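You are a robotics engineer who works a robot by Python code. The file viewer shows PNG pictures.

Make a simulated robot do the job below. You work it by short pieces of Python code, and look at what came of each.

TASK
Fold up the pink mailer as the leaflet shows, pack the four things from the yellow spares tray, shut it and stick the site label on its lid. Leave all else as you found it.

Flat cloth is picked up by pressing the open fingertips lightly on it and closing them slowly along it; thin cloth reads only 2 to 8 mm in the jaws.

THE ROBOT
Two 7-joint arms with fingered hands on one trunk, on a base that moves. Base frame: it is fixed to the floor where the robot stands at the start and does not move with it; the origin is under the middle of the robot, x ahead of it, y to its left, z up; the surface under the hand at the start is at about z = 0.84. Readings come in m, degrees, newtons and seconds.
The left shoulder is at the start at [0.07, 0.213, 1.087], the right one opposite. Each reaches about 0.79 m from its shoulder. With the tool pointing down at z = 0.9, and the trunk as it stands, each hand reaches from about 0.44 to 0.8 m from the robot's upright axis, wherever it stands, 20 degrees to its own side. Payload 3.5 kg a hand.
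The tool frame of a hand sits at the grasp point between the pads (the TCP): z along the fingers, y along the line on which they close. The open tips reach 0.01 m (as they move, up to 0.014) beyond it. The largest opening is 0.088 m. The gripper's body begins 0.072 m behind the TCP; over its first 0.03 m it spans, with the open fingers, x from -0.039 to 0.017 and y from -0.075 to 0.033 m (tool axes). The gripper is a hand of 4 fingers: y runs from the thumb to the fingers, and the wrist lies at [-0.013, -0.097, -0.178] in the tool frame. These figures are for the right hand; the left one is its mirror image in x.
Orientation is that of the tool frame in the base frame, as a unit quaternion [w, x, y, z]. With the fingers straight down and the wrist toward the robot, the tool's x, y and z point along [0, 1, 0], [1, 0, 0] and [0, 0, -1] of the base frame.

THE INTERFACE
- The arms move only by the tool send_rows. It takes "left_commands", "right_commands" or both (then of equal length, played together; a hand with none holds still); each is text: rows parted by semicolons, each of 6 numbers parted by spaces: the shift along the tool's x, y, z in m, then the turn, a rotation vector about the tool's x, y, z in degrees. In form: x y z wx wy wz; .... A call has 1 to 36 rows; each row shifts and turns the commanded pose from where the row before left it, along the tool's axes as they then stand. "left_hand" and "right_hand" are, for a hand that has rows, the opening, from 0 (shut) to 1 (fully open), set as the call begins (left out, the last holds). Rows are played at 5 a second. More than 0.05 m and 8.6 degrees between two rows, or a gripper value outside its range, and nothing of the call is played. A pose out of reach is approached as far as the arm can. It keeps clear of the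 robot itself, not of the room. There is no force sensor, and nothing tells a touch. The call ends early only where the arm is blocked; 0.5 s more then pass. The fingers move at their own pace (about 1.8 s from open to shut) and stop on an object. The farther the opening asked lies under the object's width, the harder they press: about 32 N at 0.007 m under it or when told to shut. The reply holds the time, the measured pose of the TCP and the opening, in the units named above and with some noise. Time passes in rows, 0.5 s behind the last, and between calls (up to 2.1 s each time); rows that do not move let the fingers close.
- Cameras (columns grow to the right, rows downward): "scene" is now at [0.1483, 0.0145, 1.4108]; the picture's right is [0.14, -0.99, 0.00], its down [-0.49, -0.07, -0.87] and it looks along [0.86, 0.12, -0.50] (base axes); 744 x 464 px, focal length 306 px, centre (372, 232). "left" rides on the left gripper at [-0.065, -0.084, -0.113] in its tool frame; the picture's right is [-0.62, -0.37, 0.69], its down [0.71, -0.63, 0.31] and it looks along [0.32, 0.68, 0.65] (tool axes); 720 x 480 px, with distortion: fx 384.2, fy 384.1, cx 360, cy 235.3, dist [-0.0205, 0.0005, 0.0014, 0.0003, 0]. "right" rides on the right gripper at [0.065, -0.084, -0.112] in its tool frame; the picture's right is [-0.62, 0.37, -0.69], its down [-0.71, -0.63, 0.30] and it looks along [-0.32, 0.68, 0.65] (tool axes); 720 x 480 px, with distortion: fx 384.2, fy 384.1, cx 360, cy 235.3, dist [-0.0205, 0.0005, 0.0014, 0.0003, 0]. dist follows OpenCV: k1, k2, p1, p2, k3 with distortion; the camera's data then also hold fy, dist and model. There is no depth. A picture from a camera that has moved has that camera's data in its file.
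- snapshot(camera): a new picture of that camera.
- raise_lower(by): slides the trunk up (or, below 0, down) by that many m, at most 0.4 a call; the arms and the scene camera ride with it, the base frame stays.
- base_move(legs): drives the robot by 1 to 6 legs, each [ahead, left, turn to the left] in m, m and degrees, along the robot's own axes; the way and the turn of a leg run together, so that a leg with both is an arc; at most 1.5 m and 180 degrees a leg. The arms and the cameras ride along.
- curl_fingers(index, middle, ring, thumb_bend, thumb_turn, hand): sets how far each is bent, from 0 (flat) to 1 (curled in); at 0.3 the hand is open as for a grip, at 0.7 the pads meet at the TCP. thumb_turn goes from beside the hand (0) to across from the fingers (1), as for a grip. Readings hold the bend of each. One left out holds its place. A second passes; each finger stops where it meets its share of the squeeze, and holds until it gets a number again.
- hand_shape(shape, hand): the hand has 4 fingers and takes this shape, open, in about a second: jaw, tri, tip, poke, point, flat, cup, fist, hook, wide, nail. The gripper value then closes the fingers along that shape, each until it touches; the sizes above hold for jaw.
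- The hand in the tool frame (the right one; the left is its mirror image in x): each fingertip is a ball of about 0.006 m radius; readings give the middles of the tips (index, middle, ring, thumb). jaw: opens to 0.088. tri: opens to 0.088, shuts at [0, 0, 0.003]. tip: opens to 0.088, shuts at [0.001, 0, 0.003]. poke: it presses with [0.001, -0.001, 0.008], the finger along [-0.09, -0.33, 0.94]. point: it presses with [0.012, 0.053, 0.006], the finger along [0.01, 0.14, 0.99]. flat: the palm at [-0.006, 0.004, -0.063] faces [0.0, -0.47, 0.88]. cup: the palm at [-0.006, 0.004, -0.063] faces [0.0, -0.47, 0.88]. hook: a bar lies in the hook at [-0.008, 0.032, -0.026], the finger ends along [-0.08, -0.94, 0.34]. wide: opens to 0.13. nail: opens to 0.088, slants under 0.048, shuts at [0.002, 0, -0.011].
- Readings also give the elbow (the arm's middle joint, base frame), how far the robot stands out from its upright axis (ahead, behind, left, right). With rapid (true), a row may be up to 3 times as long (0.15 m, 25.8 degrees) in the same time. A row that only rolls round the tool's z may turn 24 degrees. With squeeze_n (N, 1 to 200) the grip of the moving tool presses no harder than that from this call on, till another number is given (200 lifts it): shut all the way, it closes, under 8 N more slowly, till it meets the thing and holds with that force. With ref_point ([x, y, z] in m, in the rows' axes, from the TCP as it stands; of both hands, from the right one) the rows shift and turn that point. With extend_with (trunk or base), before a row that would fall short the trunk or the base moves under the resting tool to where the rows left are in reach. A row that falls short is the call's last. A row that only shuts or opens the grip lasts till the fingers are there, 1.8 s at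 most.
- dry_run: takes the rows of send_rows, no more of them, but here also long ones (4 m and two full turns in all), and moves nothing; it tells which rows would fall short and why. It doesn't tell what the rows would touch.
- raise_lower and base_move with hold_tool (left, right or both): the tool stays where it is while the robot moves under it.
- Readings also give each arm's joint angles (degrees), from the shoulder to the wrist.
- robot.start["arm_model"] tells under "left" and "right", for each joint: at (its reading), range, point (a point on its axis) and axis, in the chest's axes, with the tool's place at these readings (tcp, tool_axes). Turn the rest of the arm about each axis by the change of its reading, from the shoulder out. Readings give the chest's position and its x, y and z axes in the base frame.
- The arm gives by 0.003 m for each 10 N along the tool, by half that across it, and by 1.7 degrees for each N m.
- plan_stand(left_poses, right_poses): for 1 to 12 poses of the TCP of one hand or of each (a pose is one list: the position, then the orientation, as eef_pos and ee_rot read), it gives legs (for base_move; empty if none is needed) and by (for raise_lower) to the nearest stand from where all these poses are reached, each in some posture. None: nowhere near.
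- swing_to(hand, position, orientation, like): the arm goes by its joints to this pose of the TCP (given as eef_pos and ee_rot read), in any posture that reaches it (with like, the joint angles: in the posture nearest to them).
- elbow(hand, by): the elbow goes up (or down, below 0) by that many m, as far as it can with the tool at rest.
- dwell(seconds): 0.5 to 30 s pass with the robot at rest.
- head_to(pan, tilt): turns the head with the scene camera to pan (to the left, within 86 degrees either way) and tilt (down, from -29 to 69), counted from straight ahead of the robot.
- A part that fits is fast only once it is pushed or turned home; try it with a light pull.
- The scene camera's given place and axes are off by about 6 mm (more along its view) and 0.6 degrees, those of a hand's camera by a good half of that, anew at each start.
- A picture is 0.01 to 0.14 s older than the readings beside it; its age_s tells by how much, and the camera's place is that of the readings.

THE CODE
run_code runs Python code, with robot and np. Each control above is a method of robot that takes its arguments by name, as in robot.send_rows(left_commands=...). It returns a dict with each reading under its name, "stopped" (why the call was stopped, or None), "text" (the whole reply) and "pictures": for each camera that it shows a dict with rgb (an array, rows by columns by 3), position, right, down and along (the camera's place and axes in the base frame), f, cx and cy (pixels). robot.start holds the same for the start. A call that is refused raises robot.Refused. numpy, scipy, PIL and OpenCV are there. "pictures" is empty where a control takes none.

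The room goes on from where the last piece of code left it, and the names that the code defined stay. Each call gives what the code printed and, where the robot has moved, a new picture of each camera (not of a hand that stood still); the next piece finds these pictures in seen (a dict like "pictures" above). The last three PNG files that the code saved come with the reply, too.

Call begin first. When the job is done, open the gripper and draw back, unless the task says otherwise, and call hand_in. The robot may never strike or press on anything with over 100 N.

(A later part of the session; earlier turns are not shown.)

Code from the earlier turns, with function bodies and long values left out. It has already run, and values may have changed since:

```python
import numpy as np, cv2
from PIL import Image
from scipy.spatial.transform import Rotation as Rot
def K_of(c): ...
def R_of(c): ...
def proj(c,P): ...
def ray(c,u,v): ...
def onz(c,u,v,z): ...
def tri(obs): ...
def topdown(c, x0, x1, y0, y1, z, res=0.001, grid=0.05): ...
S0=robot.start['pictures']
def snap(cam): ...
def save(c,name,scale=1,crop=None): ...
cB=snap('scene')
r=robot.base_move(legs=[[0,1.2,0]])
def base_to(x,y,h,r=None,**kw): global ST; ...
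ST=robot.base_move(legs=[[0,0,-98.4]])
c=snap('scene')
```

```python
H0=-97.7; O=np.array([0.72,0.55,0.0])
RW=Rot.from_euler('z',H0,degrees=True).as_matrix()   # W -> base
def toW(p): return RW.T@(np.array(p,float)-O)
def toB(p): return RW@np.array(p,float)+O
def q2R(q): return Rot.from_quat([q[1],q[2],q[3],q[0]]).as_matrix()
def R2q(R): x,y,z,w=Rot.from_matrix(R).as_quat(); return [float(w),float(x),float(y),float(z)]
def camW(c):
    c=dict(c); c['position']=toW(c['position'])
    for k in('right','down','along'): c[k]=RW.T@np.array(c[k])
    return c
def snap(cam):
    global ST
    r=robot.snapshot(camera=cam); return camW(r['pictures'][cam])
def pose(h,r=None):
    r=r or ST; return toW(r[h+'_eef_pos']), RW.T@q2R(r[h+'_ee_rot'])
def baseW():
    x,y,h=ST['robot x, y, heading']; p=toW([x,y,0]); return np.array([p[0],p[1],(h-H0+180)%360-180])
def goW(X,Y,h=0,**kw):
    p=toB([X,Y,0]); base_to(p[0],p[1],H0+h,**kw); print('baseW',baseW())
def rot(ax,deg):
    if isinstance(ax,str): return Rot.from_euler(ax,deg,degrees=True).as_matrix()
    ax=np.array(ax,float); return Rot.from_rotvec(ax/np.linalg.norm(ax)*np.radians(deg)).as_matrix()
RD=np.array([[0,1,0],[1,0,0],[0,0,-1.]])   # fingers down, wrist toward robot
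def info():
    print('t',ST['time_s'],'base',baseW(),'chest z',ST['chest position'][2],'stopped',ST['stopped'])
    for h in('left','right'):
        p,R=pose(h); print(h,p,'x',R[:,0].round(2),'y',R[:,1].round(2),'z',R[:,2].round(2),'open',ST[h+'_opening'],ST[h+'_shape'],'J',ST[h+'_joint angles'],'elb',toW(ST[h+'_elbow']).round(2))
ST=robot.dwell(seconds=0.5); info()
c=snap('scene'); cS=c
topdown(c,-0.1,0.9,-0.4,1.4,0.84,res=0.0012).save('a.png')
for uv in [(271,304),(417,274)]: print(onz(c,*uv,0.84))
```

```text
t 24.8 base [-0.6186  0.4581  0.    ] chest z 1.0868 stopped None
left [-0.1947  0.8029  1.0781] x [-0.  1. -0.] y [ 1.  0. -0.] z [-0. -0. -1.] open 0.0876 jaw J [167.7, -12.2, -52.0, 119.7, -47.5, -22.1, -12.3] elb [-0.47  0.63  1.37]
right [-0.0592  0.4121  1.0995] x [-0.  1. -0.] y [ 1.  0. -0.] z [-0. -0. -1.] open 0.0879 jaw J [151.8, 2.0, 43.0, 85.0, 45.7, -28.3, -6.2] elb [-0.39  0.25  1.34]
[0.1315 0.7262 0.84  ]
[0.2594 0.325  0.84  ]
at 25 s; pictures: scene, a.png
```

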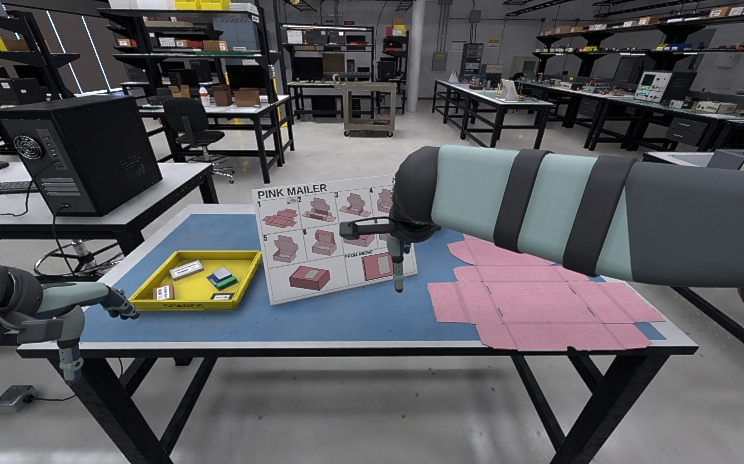

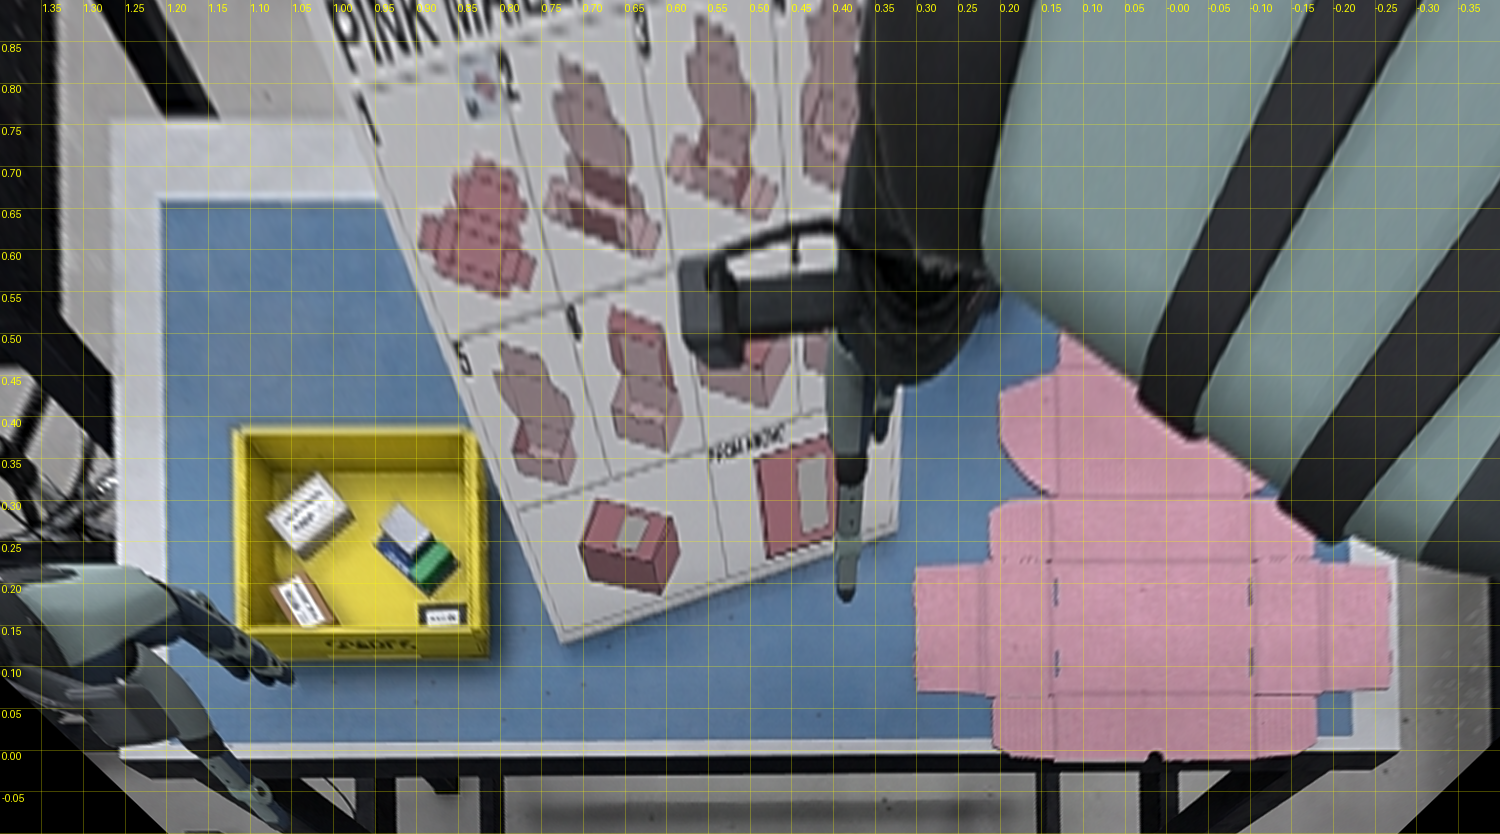

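```python
CMD={}
def sync(h=None):
    for k in ([h] if h else ['left','right']): CMD[k]=pose(k)
sync()
def interp(a,b,t):
    rv=Rot.from_matrix(a[1].T@b[1]).as_rotvec()
    return a[0]+(b[0]-a[0])*t, a[1]@Rot.from_rotvec(rv*t).as_matrix()
def nsteps(a,b,v,w):
    return max(1,int(np.ceil(max(np.linalg.norm(b[0]-a[0])/v, np.degrees(Rot.from_matrix(a[1].T@b[1]).magnitude())/w)-1e-9)))
def rowtxt(seq):
    out=[]
    for a,b in zip(seq[:-1],seq[1:]):
        d=a[1].T@(b[0]-a[0]); w=np.degrees(Rot.from_matrix(a[1].T@b[1]).as_rotvec())
        out.append(' '.join('%.5f'%x for x in d)+' '+' '.join('%.3f'%x for x in w))
    return out
def norm_wp(h,wps):
    if isinstance(wps,tuple): wps=[wps]
    out=[];last=CMD[h]
    for p,R in wps:
        last=(np.array(last[0] if p is None else p,float), last[1] if R is None else np.array(R)); out.append(last)
    return out
def plan(left=None,right=None,v=0.03,w=7):
    W={h:norm_wp(h,x) for h,x in(('left',left),('right',right)) if x is not None}
    n=max(len(x) for x in W.values())
    seq={h:[CMD[h]] for h in W}
    for h in W: W[h]=W[h]+[W[h][-1]]*(n-len(W[h]))
    for i in range(n):
        k=max(nsteps(seq[h][-1],W[h][i],v,w) for h in W)
        for h in W:
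            a=seq[h][-1]; seq[h]+= [interp(a,W[h][i],(j+1)/k) for j in range(k)]
    return seq
def dry(left=None,right=None,v=0.045,w=8,show=True):
    seq=plan(left,right,v,w)
    n=len(next(iter(seq.values())))-1
    if n>36: seq=plan(left,right,v*n/30,w*n/30)
    r=robot.dry_run(**{h+'_commands':';'.join(rowtxt(s)) for h,s in seq.items()})
    if show: print(r['text'])
    return r
def move(left=None,right=None,v=0.03,w=7,lh=None,rh=None,hold=0,quiet=False,**kw):
    global ST
    seq=plan(left,right,v,w)
    for h in seq: seq[h]+=[seq[h][-1]]*hold
    n=len(next(iter(seq.values())))-1
    for i in range(0,n,36):
        a={h+'_commands':';'.join(rowtxt(s[i:i+37])) for h,s in seq.items()}
        if i==0:
            if lh is not None: a['left_hand']=float(lh)
            if rh is not None: a['right_hand']=float(rh)
        ST=robot.send_rows(**a,**kw)
        for h,s in seq.items(): CMD[h]=s[min(i+36,n)]
        if ST['stopped']:
            print('STOPPED',ST['stopped']); print(ST['text'][:600])
            for h in seq: sync(h)
            return False
    ok=True
    for h in seq:
        p,R=pose(h); e=p-CMD[h][0]; ea=np.degrees(Rot.from_matrix(R@CMD[h][1].T).as_rotvec())
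        if not quiet or np.linalg.norm(e)>0.004: print(h,'at',p,'err mm',(e*1000).round(1),'deg',ea.round(1),'open',ST[h+'_opening'])
    extra=[l for l in ST['text'].split('\n') if ':' not in l or 'short' in l or 'reach' in l]
    if extra: print(extra)
    return ok
def swing(h,p,R,like=None):
    global ST
    kw={} if like is None else {'like':[float(x) for x in like]}
    ST=robot.swing_to(hand=h,position=[float(x) for x in toB(p)],orientation=R2q(RW@R),**kw); sync(h)
    print('swing',ST['stopped'],pose(h)[0],ST[h+'_joint angles'])
CAMT={'right':(np.array([0.065,-0.084,-0.112]),np.array([[-0.62,0.37,-0.69],[-0.71,-0.63,0.30],[-0.32,0.68,0.65]])),
      'left':(np.array([-0.065,-0.084,-0.113]),np.array([[-0.62,-0.37,0.69],[0.71,-0.63,0.31],[0.32,0.68,0.65]]))}
# right hand: turn so its camera looks at the leaflet
Rr=rot('z',32)@rot('y',-12)@RD
print(Rr@CAMT['right'][1][2], Rr@CAMT['right'][0])
pt=np.array([-0.0,0.36,1.03])
dry(right=(pt,Rr))
```

```text
[ 0.8483  0.1527 -0.4944] [-0.1239 -0.0008  0.0921]
every row is in reach
right fingertips at the last pose, as now bent (base frame): [[1.101, 0.461, 1.039], [1.089, 0.454, 1.038], [1.076, 0.449, 1.041], [1.057, 0.547, 1.019]]
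at 25 s; pictures: scene
```

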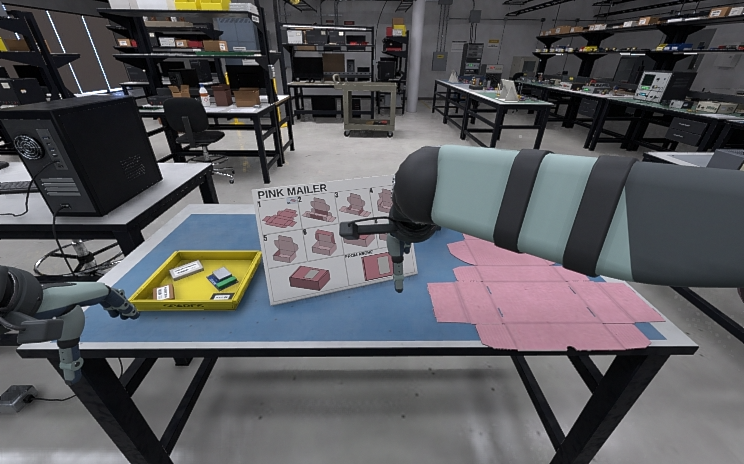

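```python
Rr=rot('z',15)@rot('y',-8)@RD
move(right=(np.array([0.05,0.42,1.0]),Rr))
c=snap('right'); cL1=c; save(c,'a.png',2); info()
```

```text
right at [0.0479 0.4202 1.0018] err mm [-2.1  0.2  1.8] deg [-0.1 -0.2  0. ] open 0.0879
t 26.4 base [-0.6186  0.4581  0.    ] chest z 1.0868 stopped None
left [-0.1947  0.8043  1.0788] x [-0.  1. -0.] y [ 1.  0. -0.] z [-0. -0. -1.] open 0.0876 jaw J [167.8, -12.2, -52.1, 119.9, -47.5, -22.1, -12.5] elb [-0.47  0.63  1.37]
right [0.0479 0.4202 1.0018] x [-0.26  0.97 -0.  ] y [0.96 0.26 0.14] z [ 0.14  0.03 -0.99] open 0.0879 jaw J [131.1, 2.3, 35.5, 72.8, 25.7, -12.9, -21.0] elb [-0.31  0.25  1.27]
at 26 s; pictures: scene, right, a.png
```

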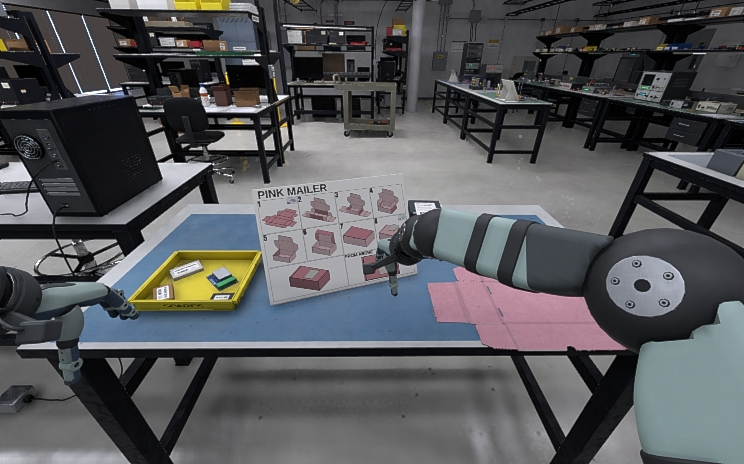

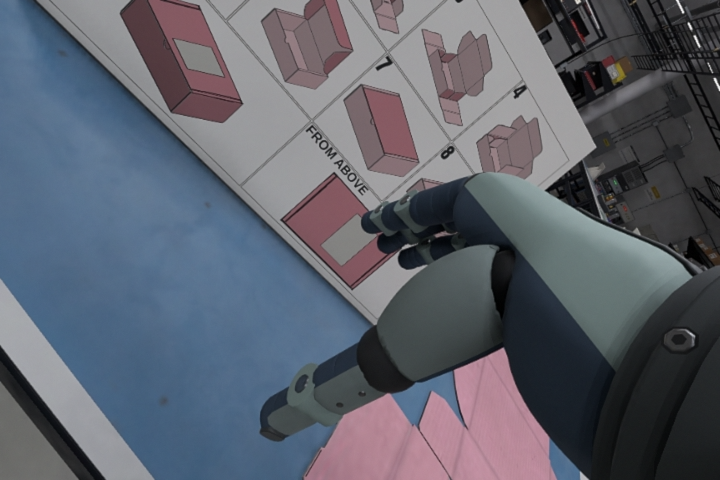

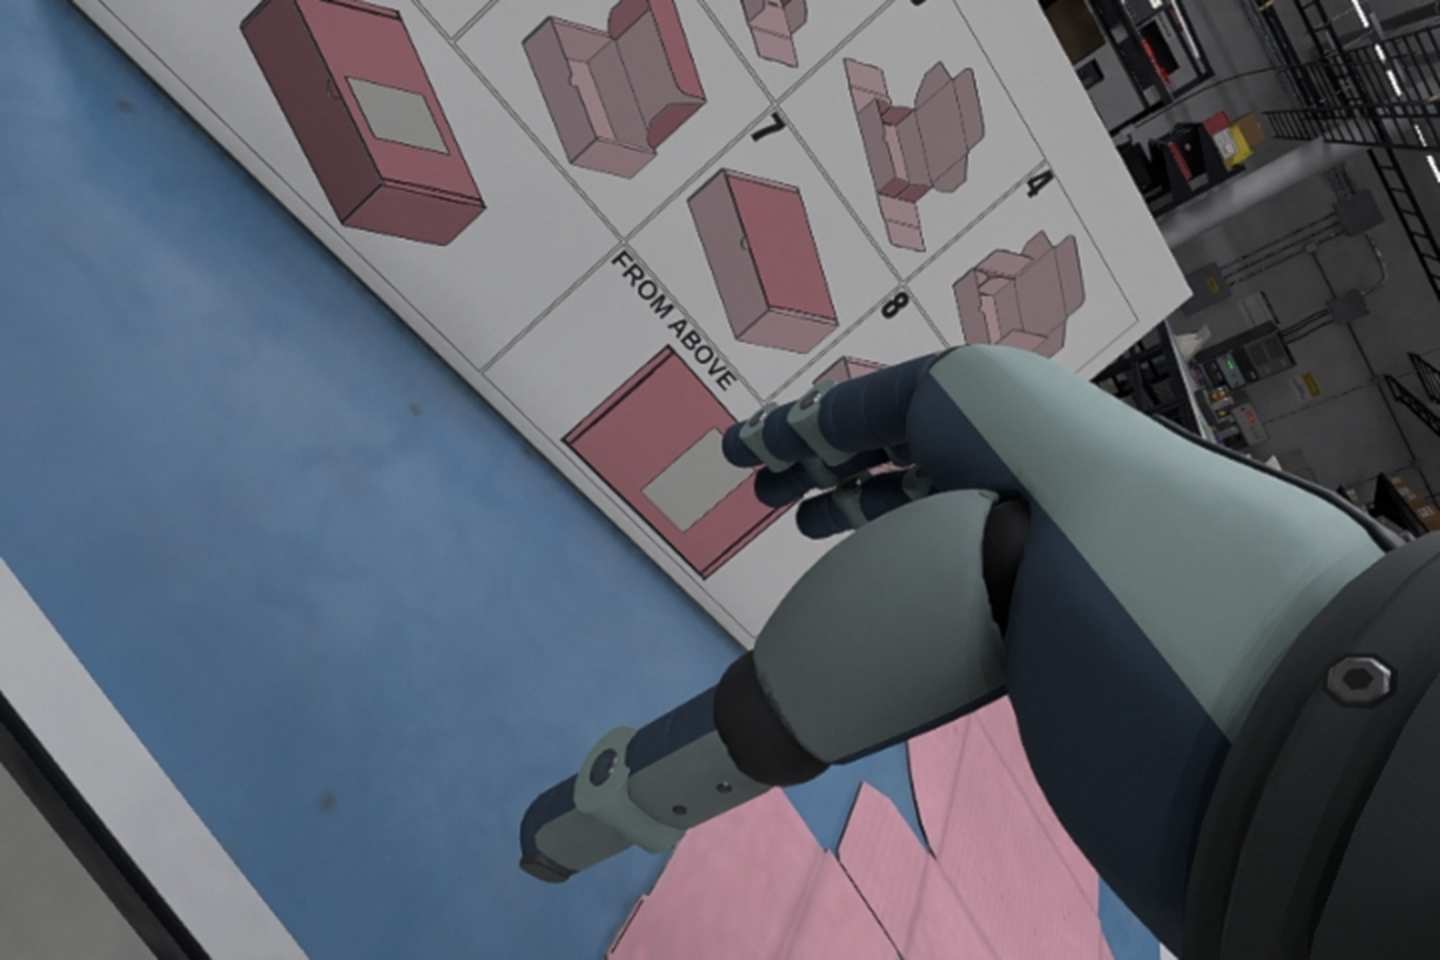

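```python
cS=snap('scene')
BL=onz(cS,271,304,0.843); BR=onz(cS,417,274,0.843)
TR,e=tri([(cS,402,174),(cL1,595,147)]); print(BL,BR,TR,e)
ex=(BR-BL)/np.linalg.norm(BR-BL); ey=TR-BR; ey-=ex*(ey@ex); Hl=np.linalg.norm(ey); ey/=Hl; nl=np.cross(ex,ey); print(Hl,nl)
def planeview(c,o,ex,ey,u0,u1,v0,v1,res=0.0004):
    U,V=np.meshgrid(np.arange(u0,u1,res),np.arange(v1,v0,-res))
    P=o+U.reshape(-1,1)*ex+V.reshape(-1,1)*ey
    u=proj(c,P).astype(np.float32)
    return Image.fromarray(cv2.remap(c['rgb'],u[:,0].reshape(U.shape),u[:,1].reshape(U.shape),cv2.INTER_CUBIC))
def campose(h,campos,R): return (np.array(campos)-R@CAMT[h][0],R)
Rr=rot('z',30)@rot('y',-15)@RD
shots=[]
for i,(u,v) in enumerate([(0.10,0.22),(0.30,0.22)]):
    tgt=BL+ex*u+ey*v
    d=Rr@(CAMT['right'][1].T@np.array([-0.1,-0.33,1])); d/=np.linalg.norm(d)
    wp=campose('right',tgt-d*0.25,Rr)
    tips=wp[0]+Rr@np.array([0,0.06,0]); print(wp[0],'clear',(tips-BL)@nl)
    dry(right=wp)
```

```text
[0.1284 0.7247 0.843 ] [0.2556 0.3256 0.843 ] [0.4028 0.3656 1.0998] [0.005491495673534888, 0.005491495673534633]
0.2986237358812743 [-0.8194 -0.2611  0.5103]
[0.1888 0.5506 1.0356] clear 0.05350873965557758
right hand would fall short: row 3, 4, 5 (row 3: the arm is stretched; short by 0.012 m and 1.0 degrees; no clear posture reaches the last pose from here; it does with the base 0.2 m ahead and 0.0 to the left; with extend_with the robot looks for a place from which the rows are in reach)
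right fingertips at the last pose, as now bent (base frame): [[1.263, 0.248, 1.047], [1.251, 0.242, 1.046], [1.238, 0.237, 1.049], [1.222, 0.335, 1.022]]
[0.2495 0.36   1.0356] clear 0.053508739655577606
right hand would fall short: row 3, 4, 5 (row 3: the arm is stretched; short by 0.024 m and 2.0 degrees; no clear posture reaches the last pose from here; it does with the base 0.2 m ahead and 0.0 to the left; with extend_with the robot looks for a place from which the rows are in reach)
right fingertips at the last pose, as now bent (base frame): [[1.066, 0.213, 1.047], [1.054, 0.207, 1.046], [1.04, 0.202, 1.049], [1.025, 0.3, 1.022]]
at 26 s; pictures: scene
```

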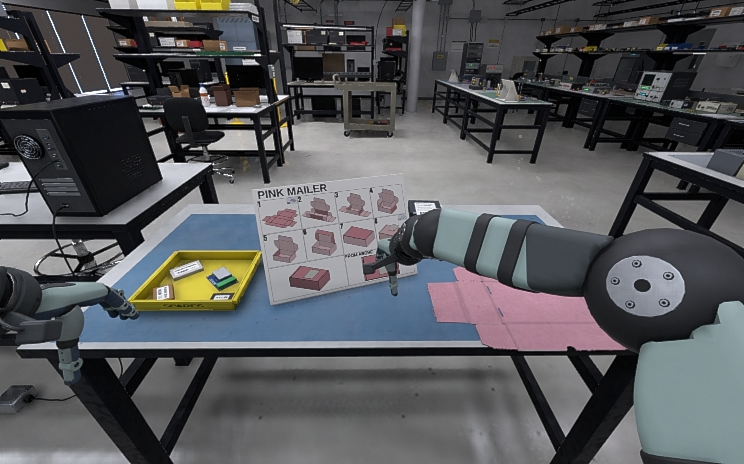

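```python
move(right=(np.array([-0.03,0.42,1.04]),Rr))
goW(-0.46,0.46); sync()
for i,(u,v) in enumerate([(0.11,0.20),(0.31,0.20)]):
    tgt=BL+ex*u+ey*v
    d=Rr@(CAMT['right'][1].T@np.array([-0.1,-0.30,1])); d/=np.linalg.norm(d)
    wp=campose('right',tgt-d*0.27,Rr)
    move(right=wp); ST=robot.dwell(seconds=0.5); c=snap('right'); shots.append(c)
    planeview(c,BL,ex,ey,u-0.14,u+0.14,0.06,0.31,res=0.00025).save('ab'[i]+'.png')
```

```text
right at [-0.0305  0.4191  1.0382] err mm [-0.5 -0.9 -1.8] deg [-0.  -0.   0.2] open 0.0879
base None [1.2377, 0.9449, -97.9]
baseW [-0.4607  0.4601 -0.2   ]
right at [0.162  0.5352 1.031 ] err mm [-2.6  0.5  1. ] deg [-0.1  0.1  0. ] open 0.0879
right at [0.2232 0.3432 1.0311] err mm [-2.1 -1.   1.1] deg [-0.1 -0.3  0.2] open 0.088
at 34 s; pictures: scene, right, left, a.png, b.png
```

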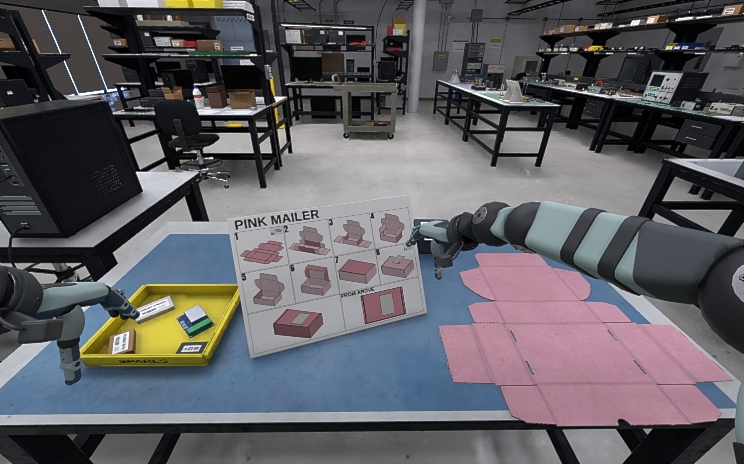

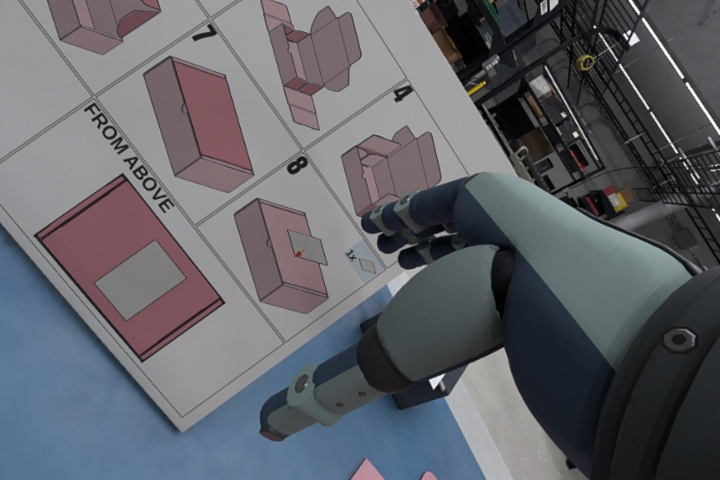

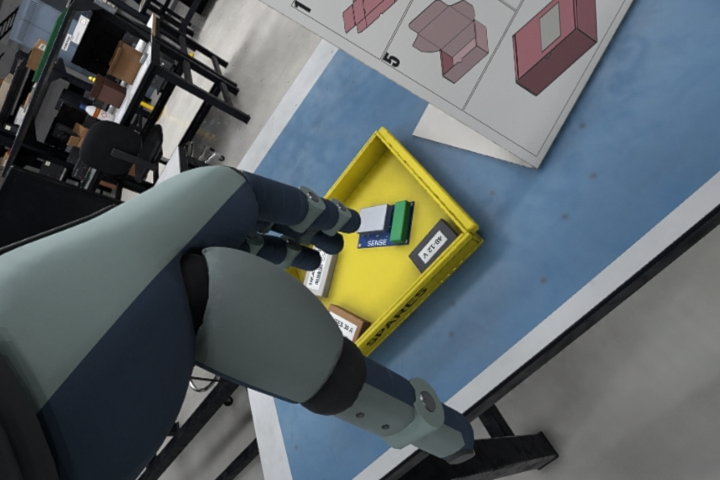

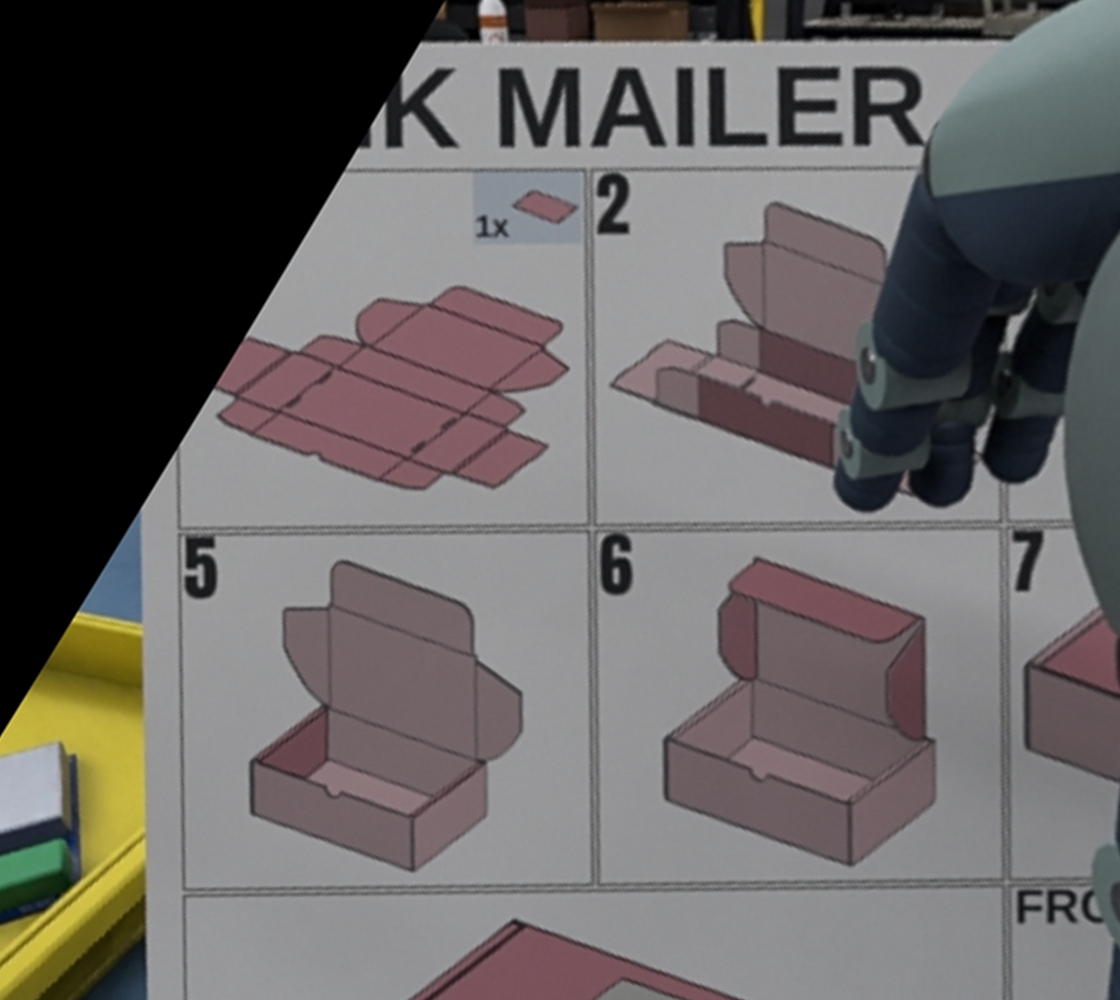

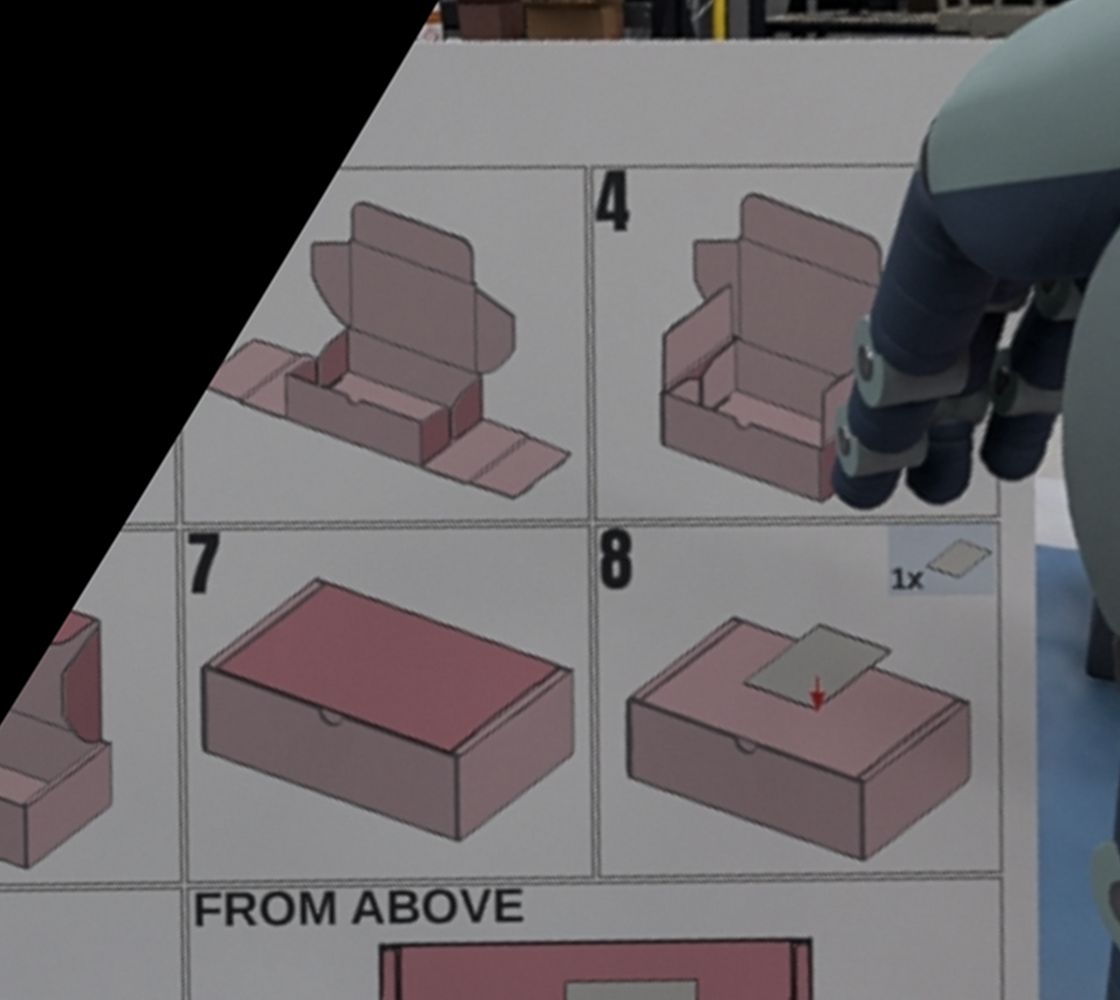

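```python
planeview(shots[1],BL,ex,ey,0.19,0.44,-0.01,0.12,res=0.0002).save('a.png')
planeview(shots[0],BL,ex,ey,-0.01,0.24,-0.01,0.12,res=0.0002).save('b.png')
tgt=BL+ex*0.22+ey*0.23
wp=campose('right',tgt-d*0.27,Rr); move(right=wp); ST=robot.dwell(seconds=0.5); c=snap('right')
planeview(c,BL,ex,ey,0.09,0.33,0.16,0.31,res=0.0002).save('c.png')
```

```text
right at [0.2075 0.4339 1.0587] err mm [-5.1 -0.7  2.9] deg [-0.2 -0.3  0.2] open 0.088
at 36 s; pictures: scene, right, a.png, b.png, c.png
```

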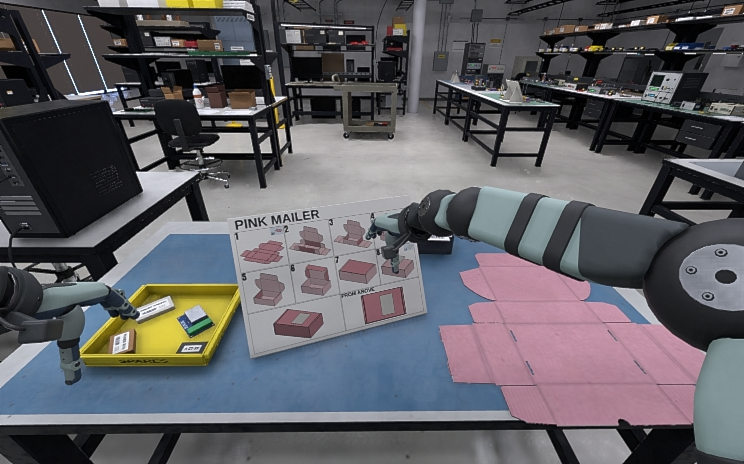

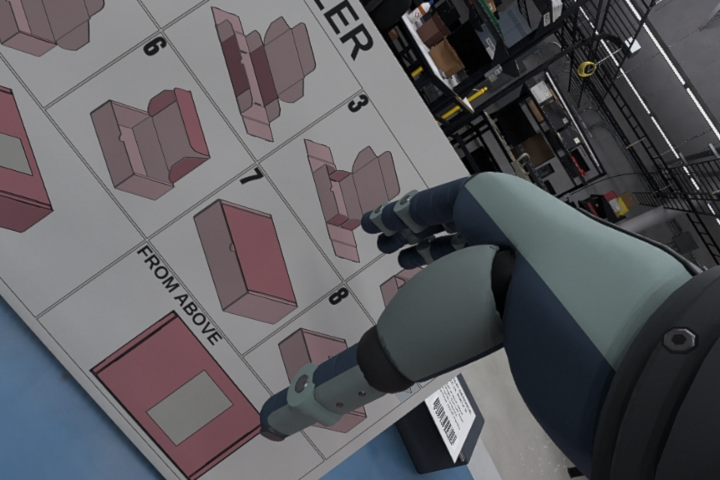

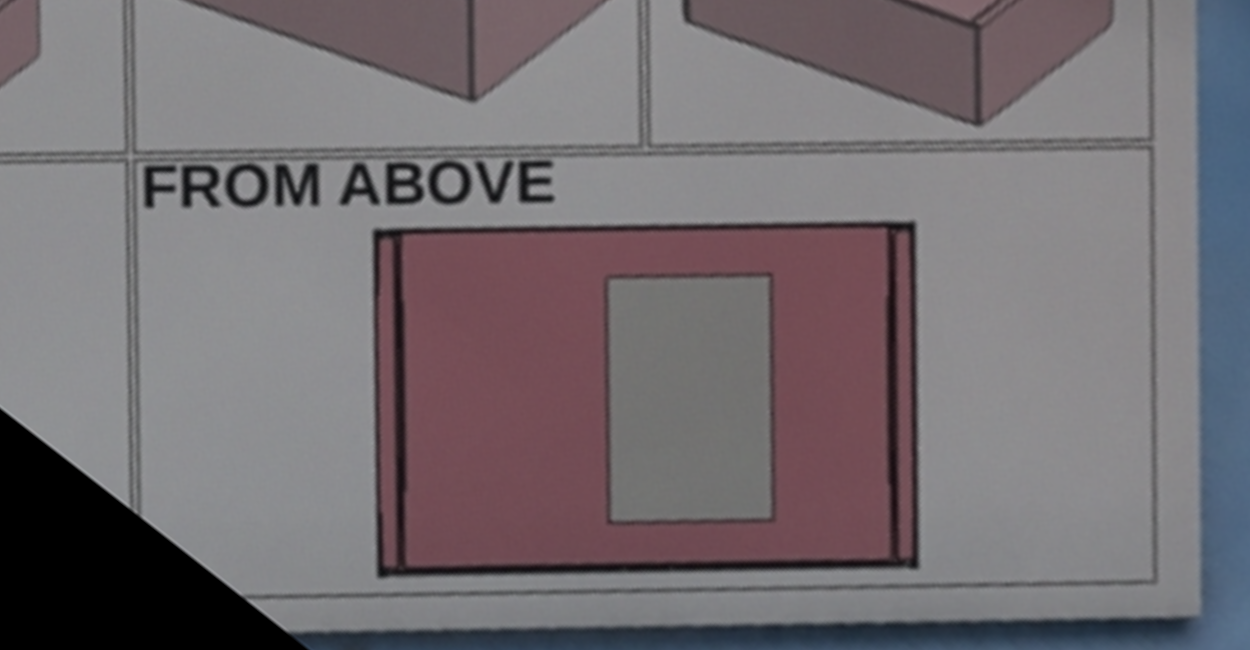

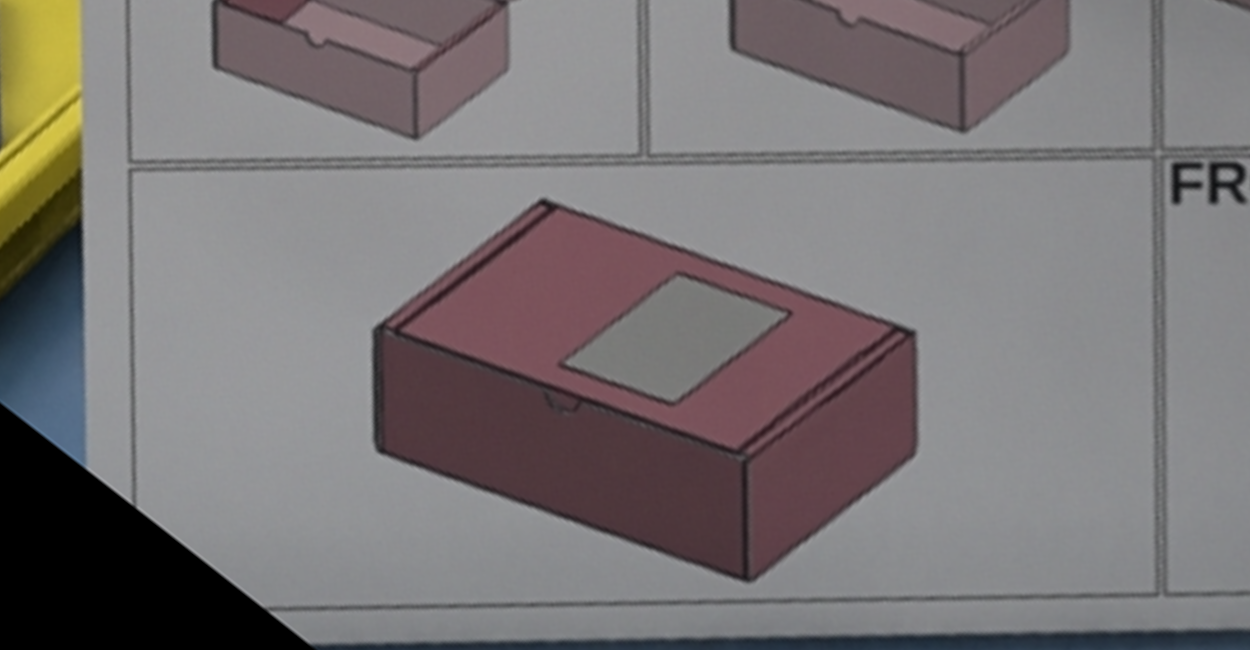

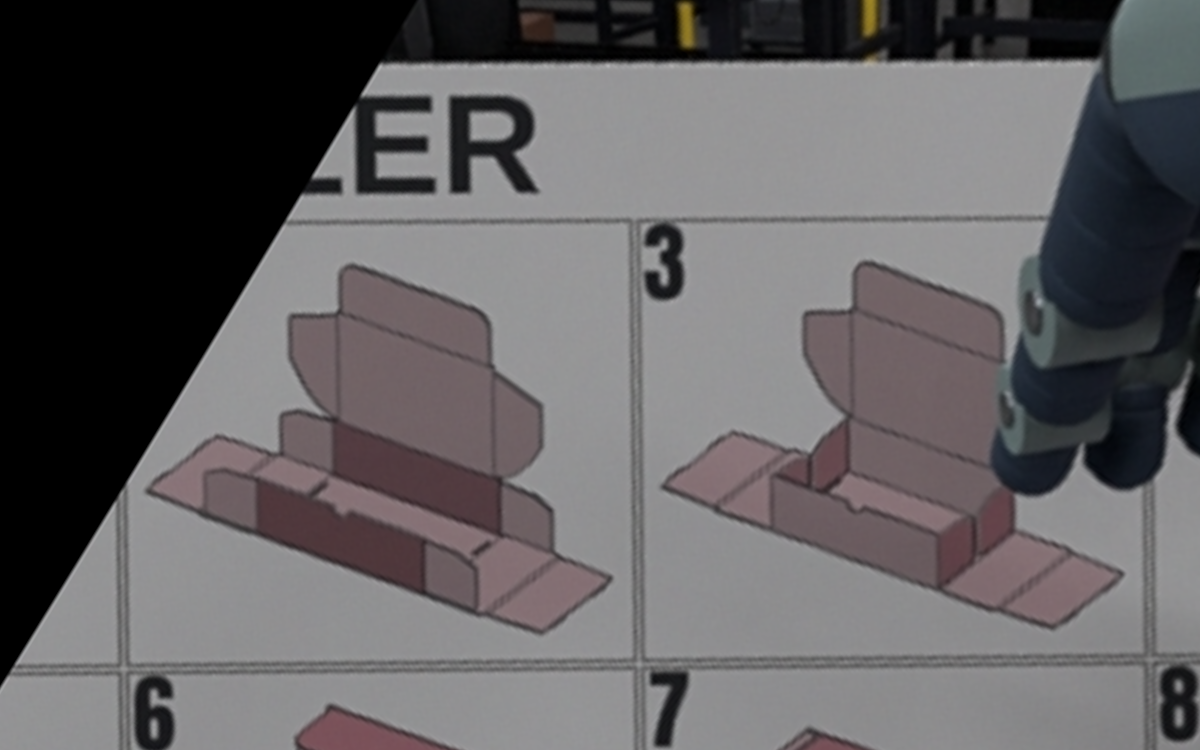

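```python
move(right=[(np.array([0.08,0.36,1.08]),None),(np.array([0.0,0.15,1.08]),RD)])
goW(-0.47,0.02); sync()
ST=robot.head_to(pan=0,tilt=45); info()
c=snap('scene'); cS=c; topdown(c,-0.08,0.7,-0.35,0.45,0.842,res=0.0007).save('a.png')
```

```text
right at [-0.0049  0.1495  1.0829] err mm [-4.9 -0.5  2.9] deg [ 0.  -0.1  0.1] open 0.088
base None [0.8023, 1.009, -97.3]
baseW [-0.4659  0.0201  0.4   ]
t 44.4 base [-0.4659  0.02    0.4   ] chest z 1.0867 stopped None
left [-0.0427  0.3667  1.0783] x [-0.01  1.   -0.  ] y [ 1.    0.01 -0.  ] z [-0. -0. -1.] open 0.0876 jaw J [167.6, -12.1, -51.9, 119.5, -47.4, -22.1, -12.2] elb [-0.32  0.19  1.37]
right [-0.0066 -0.2882  1.0825] x [-0.01  1.    0.  ] y [1.   0.01 0.  ] z [ 0.  0. -1.] open 0.088 jaw J [168.3, 55.7, 42.0, 114.0, 70.0, -14.9, -38.5] elb [-0.33 -0.43  1.26]
at 44 s; pictures: scene, right, left, a.png
```

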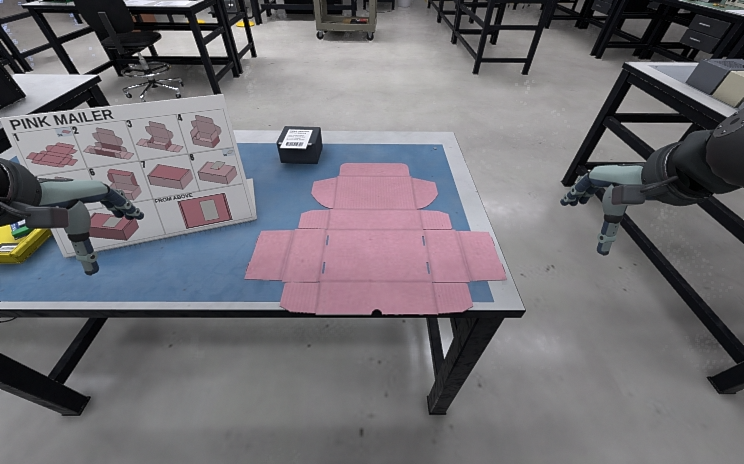

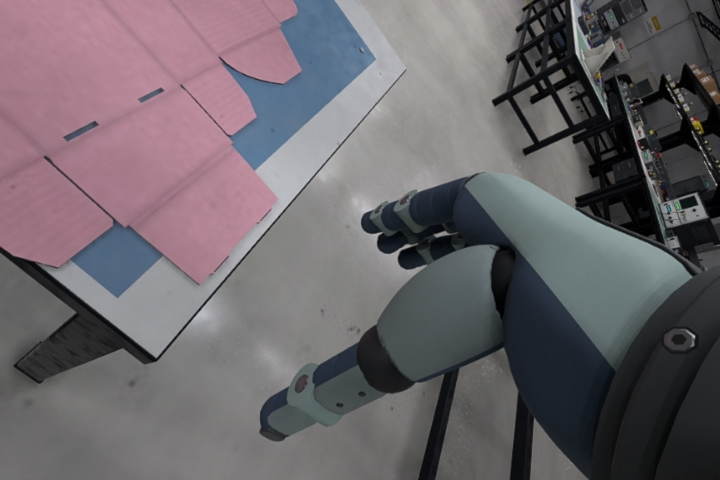

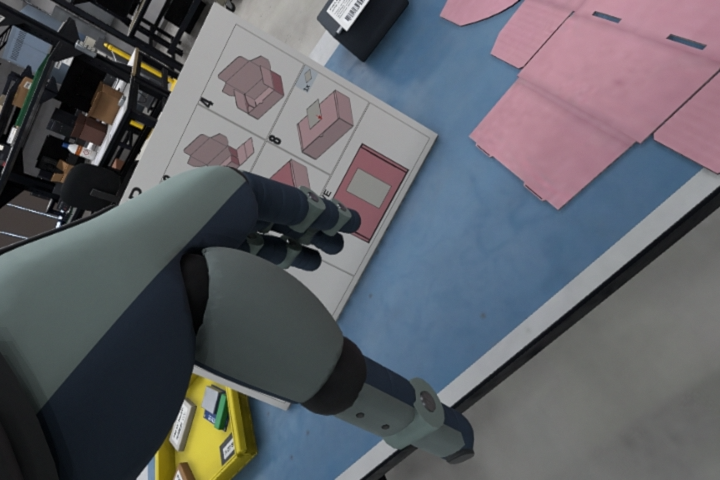

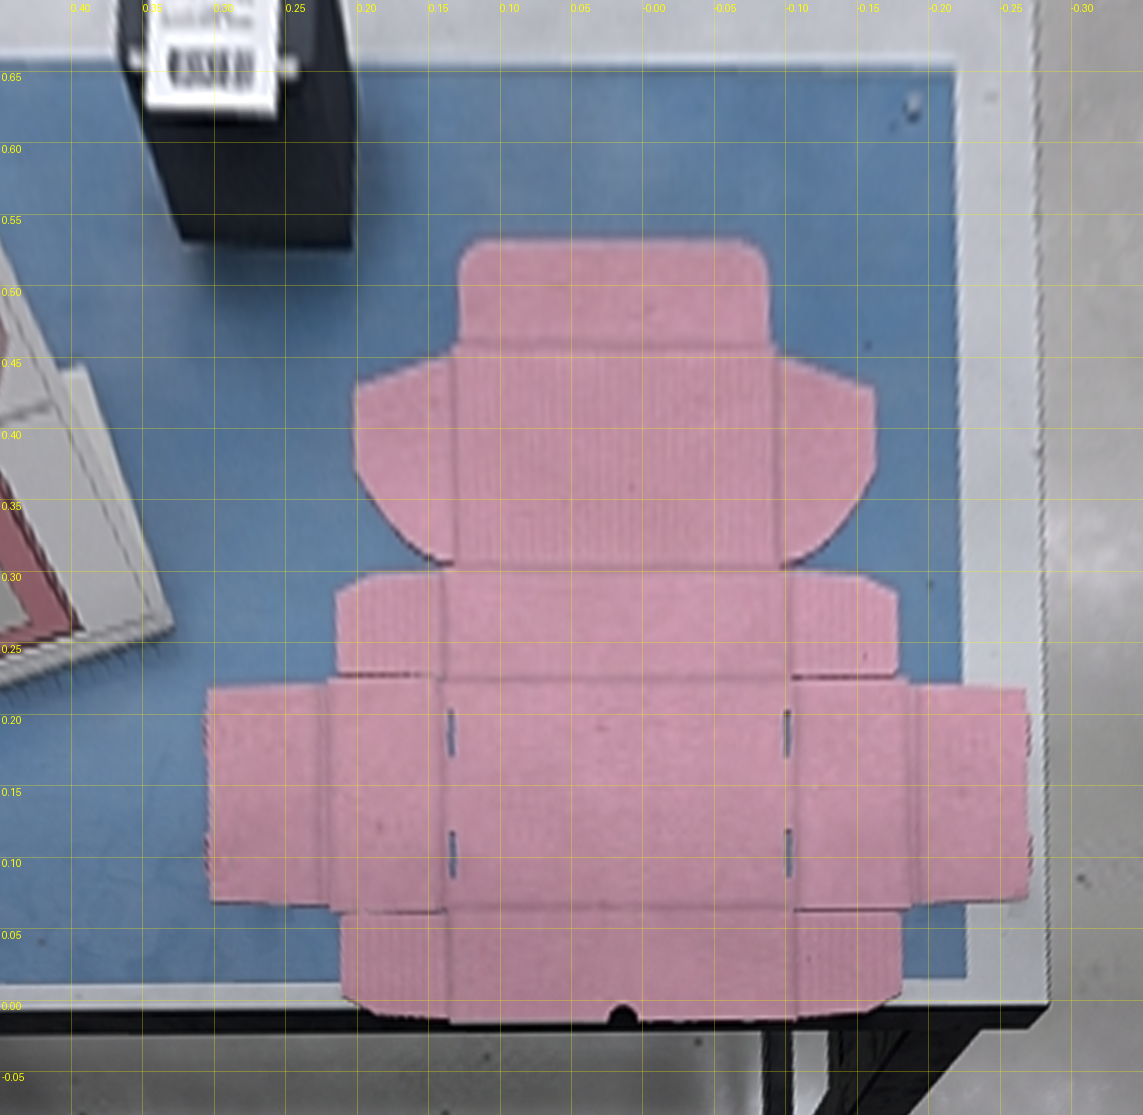

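```python
VIEWS=[]
def look(tag=None,cams=('left','right','scene'),wait=0.5):
    global ST,C
    if wait: ST=robot.dwell(seconds=wait)
    C={}
    for k in cams:
        c=snap(k); c['name']=k
        if k!='scene': c['tool']=pose(k)
        else: c['head']=ST['head pan, tilt']; c['base']=baseW()
        C[k]=c
    return C
sync()
move(left=(np.array([0.10,0.22,0.98]),rot('z',-25)@RD),right=(np.array([0.10,-0.19,0.98]),rot('z',25)@RD))
VIEWS.append(look()); info()
save(C['left'],'a.png',2); save(C['right'],'b.png',2)
```

```text
left at [0.0991 0.2194 0.9811] err mm [-0.9 -0.6  1.1] deg [0.1 0.2 0.1] open 0.0876
right at [ 0.1003 -0.1878  0.9808] err mm [0.3 2.2 0.8] deg [-0.1 -0.1 -0.1] open 0.088
t 47.6 base [-0.4659  0.02    0.4   ] chest z 1.0864 stopped None
left [0.0992 0.2194 0.981 ] x [0.42 0.91 0.  ] y [ 0.91 -0.42 -0.  ] z [-0.  0. -1.] open 0.0876 jaw J [144.7, -11.4, -27.4, 98.5, -45.3, -10.3, -10.2] elb [-0.21  0.19  1.31]
right [ 0.1003 -0.1879  0.9809] x [-0.42  0.91 -0.  ] y [0.91 0.42 0.01] z [ 0.01 -0.   -1.  ] open 0.088 jaw J [136.7, 42.9, 46.4, 99.4, 42.0, -11.4, -54.2] elb [-0.22 -0.37  1.24]
at 48 s; pictures: scene, right, left, a.png, b.png
```

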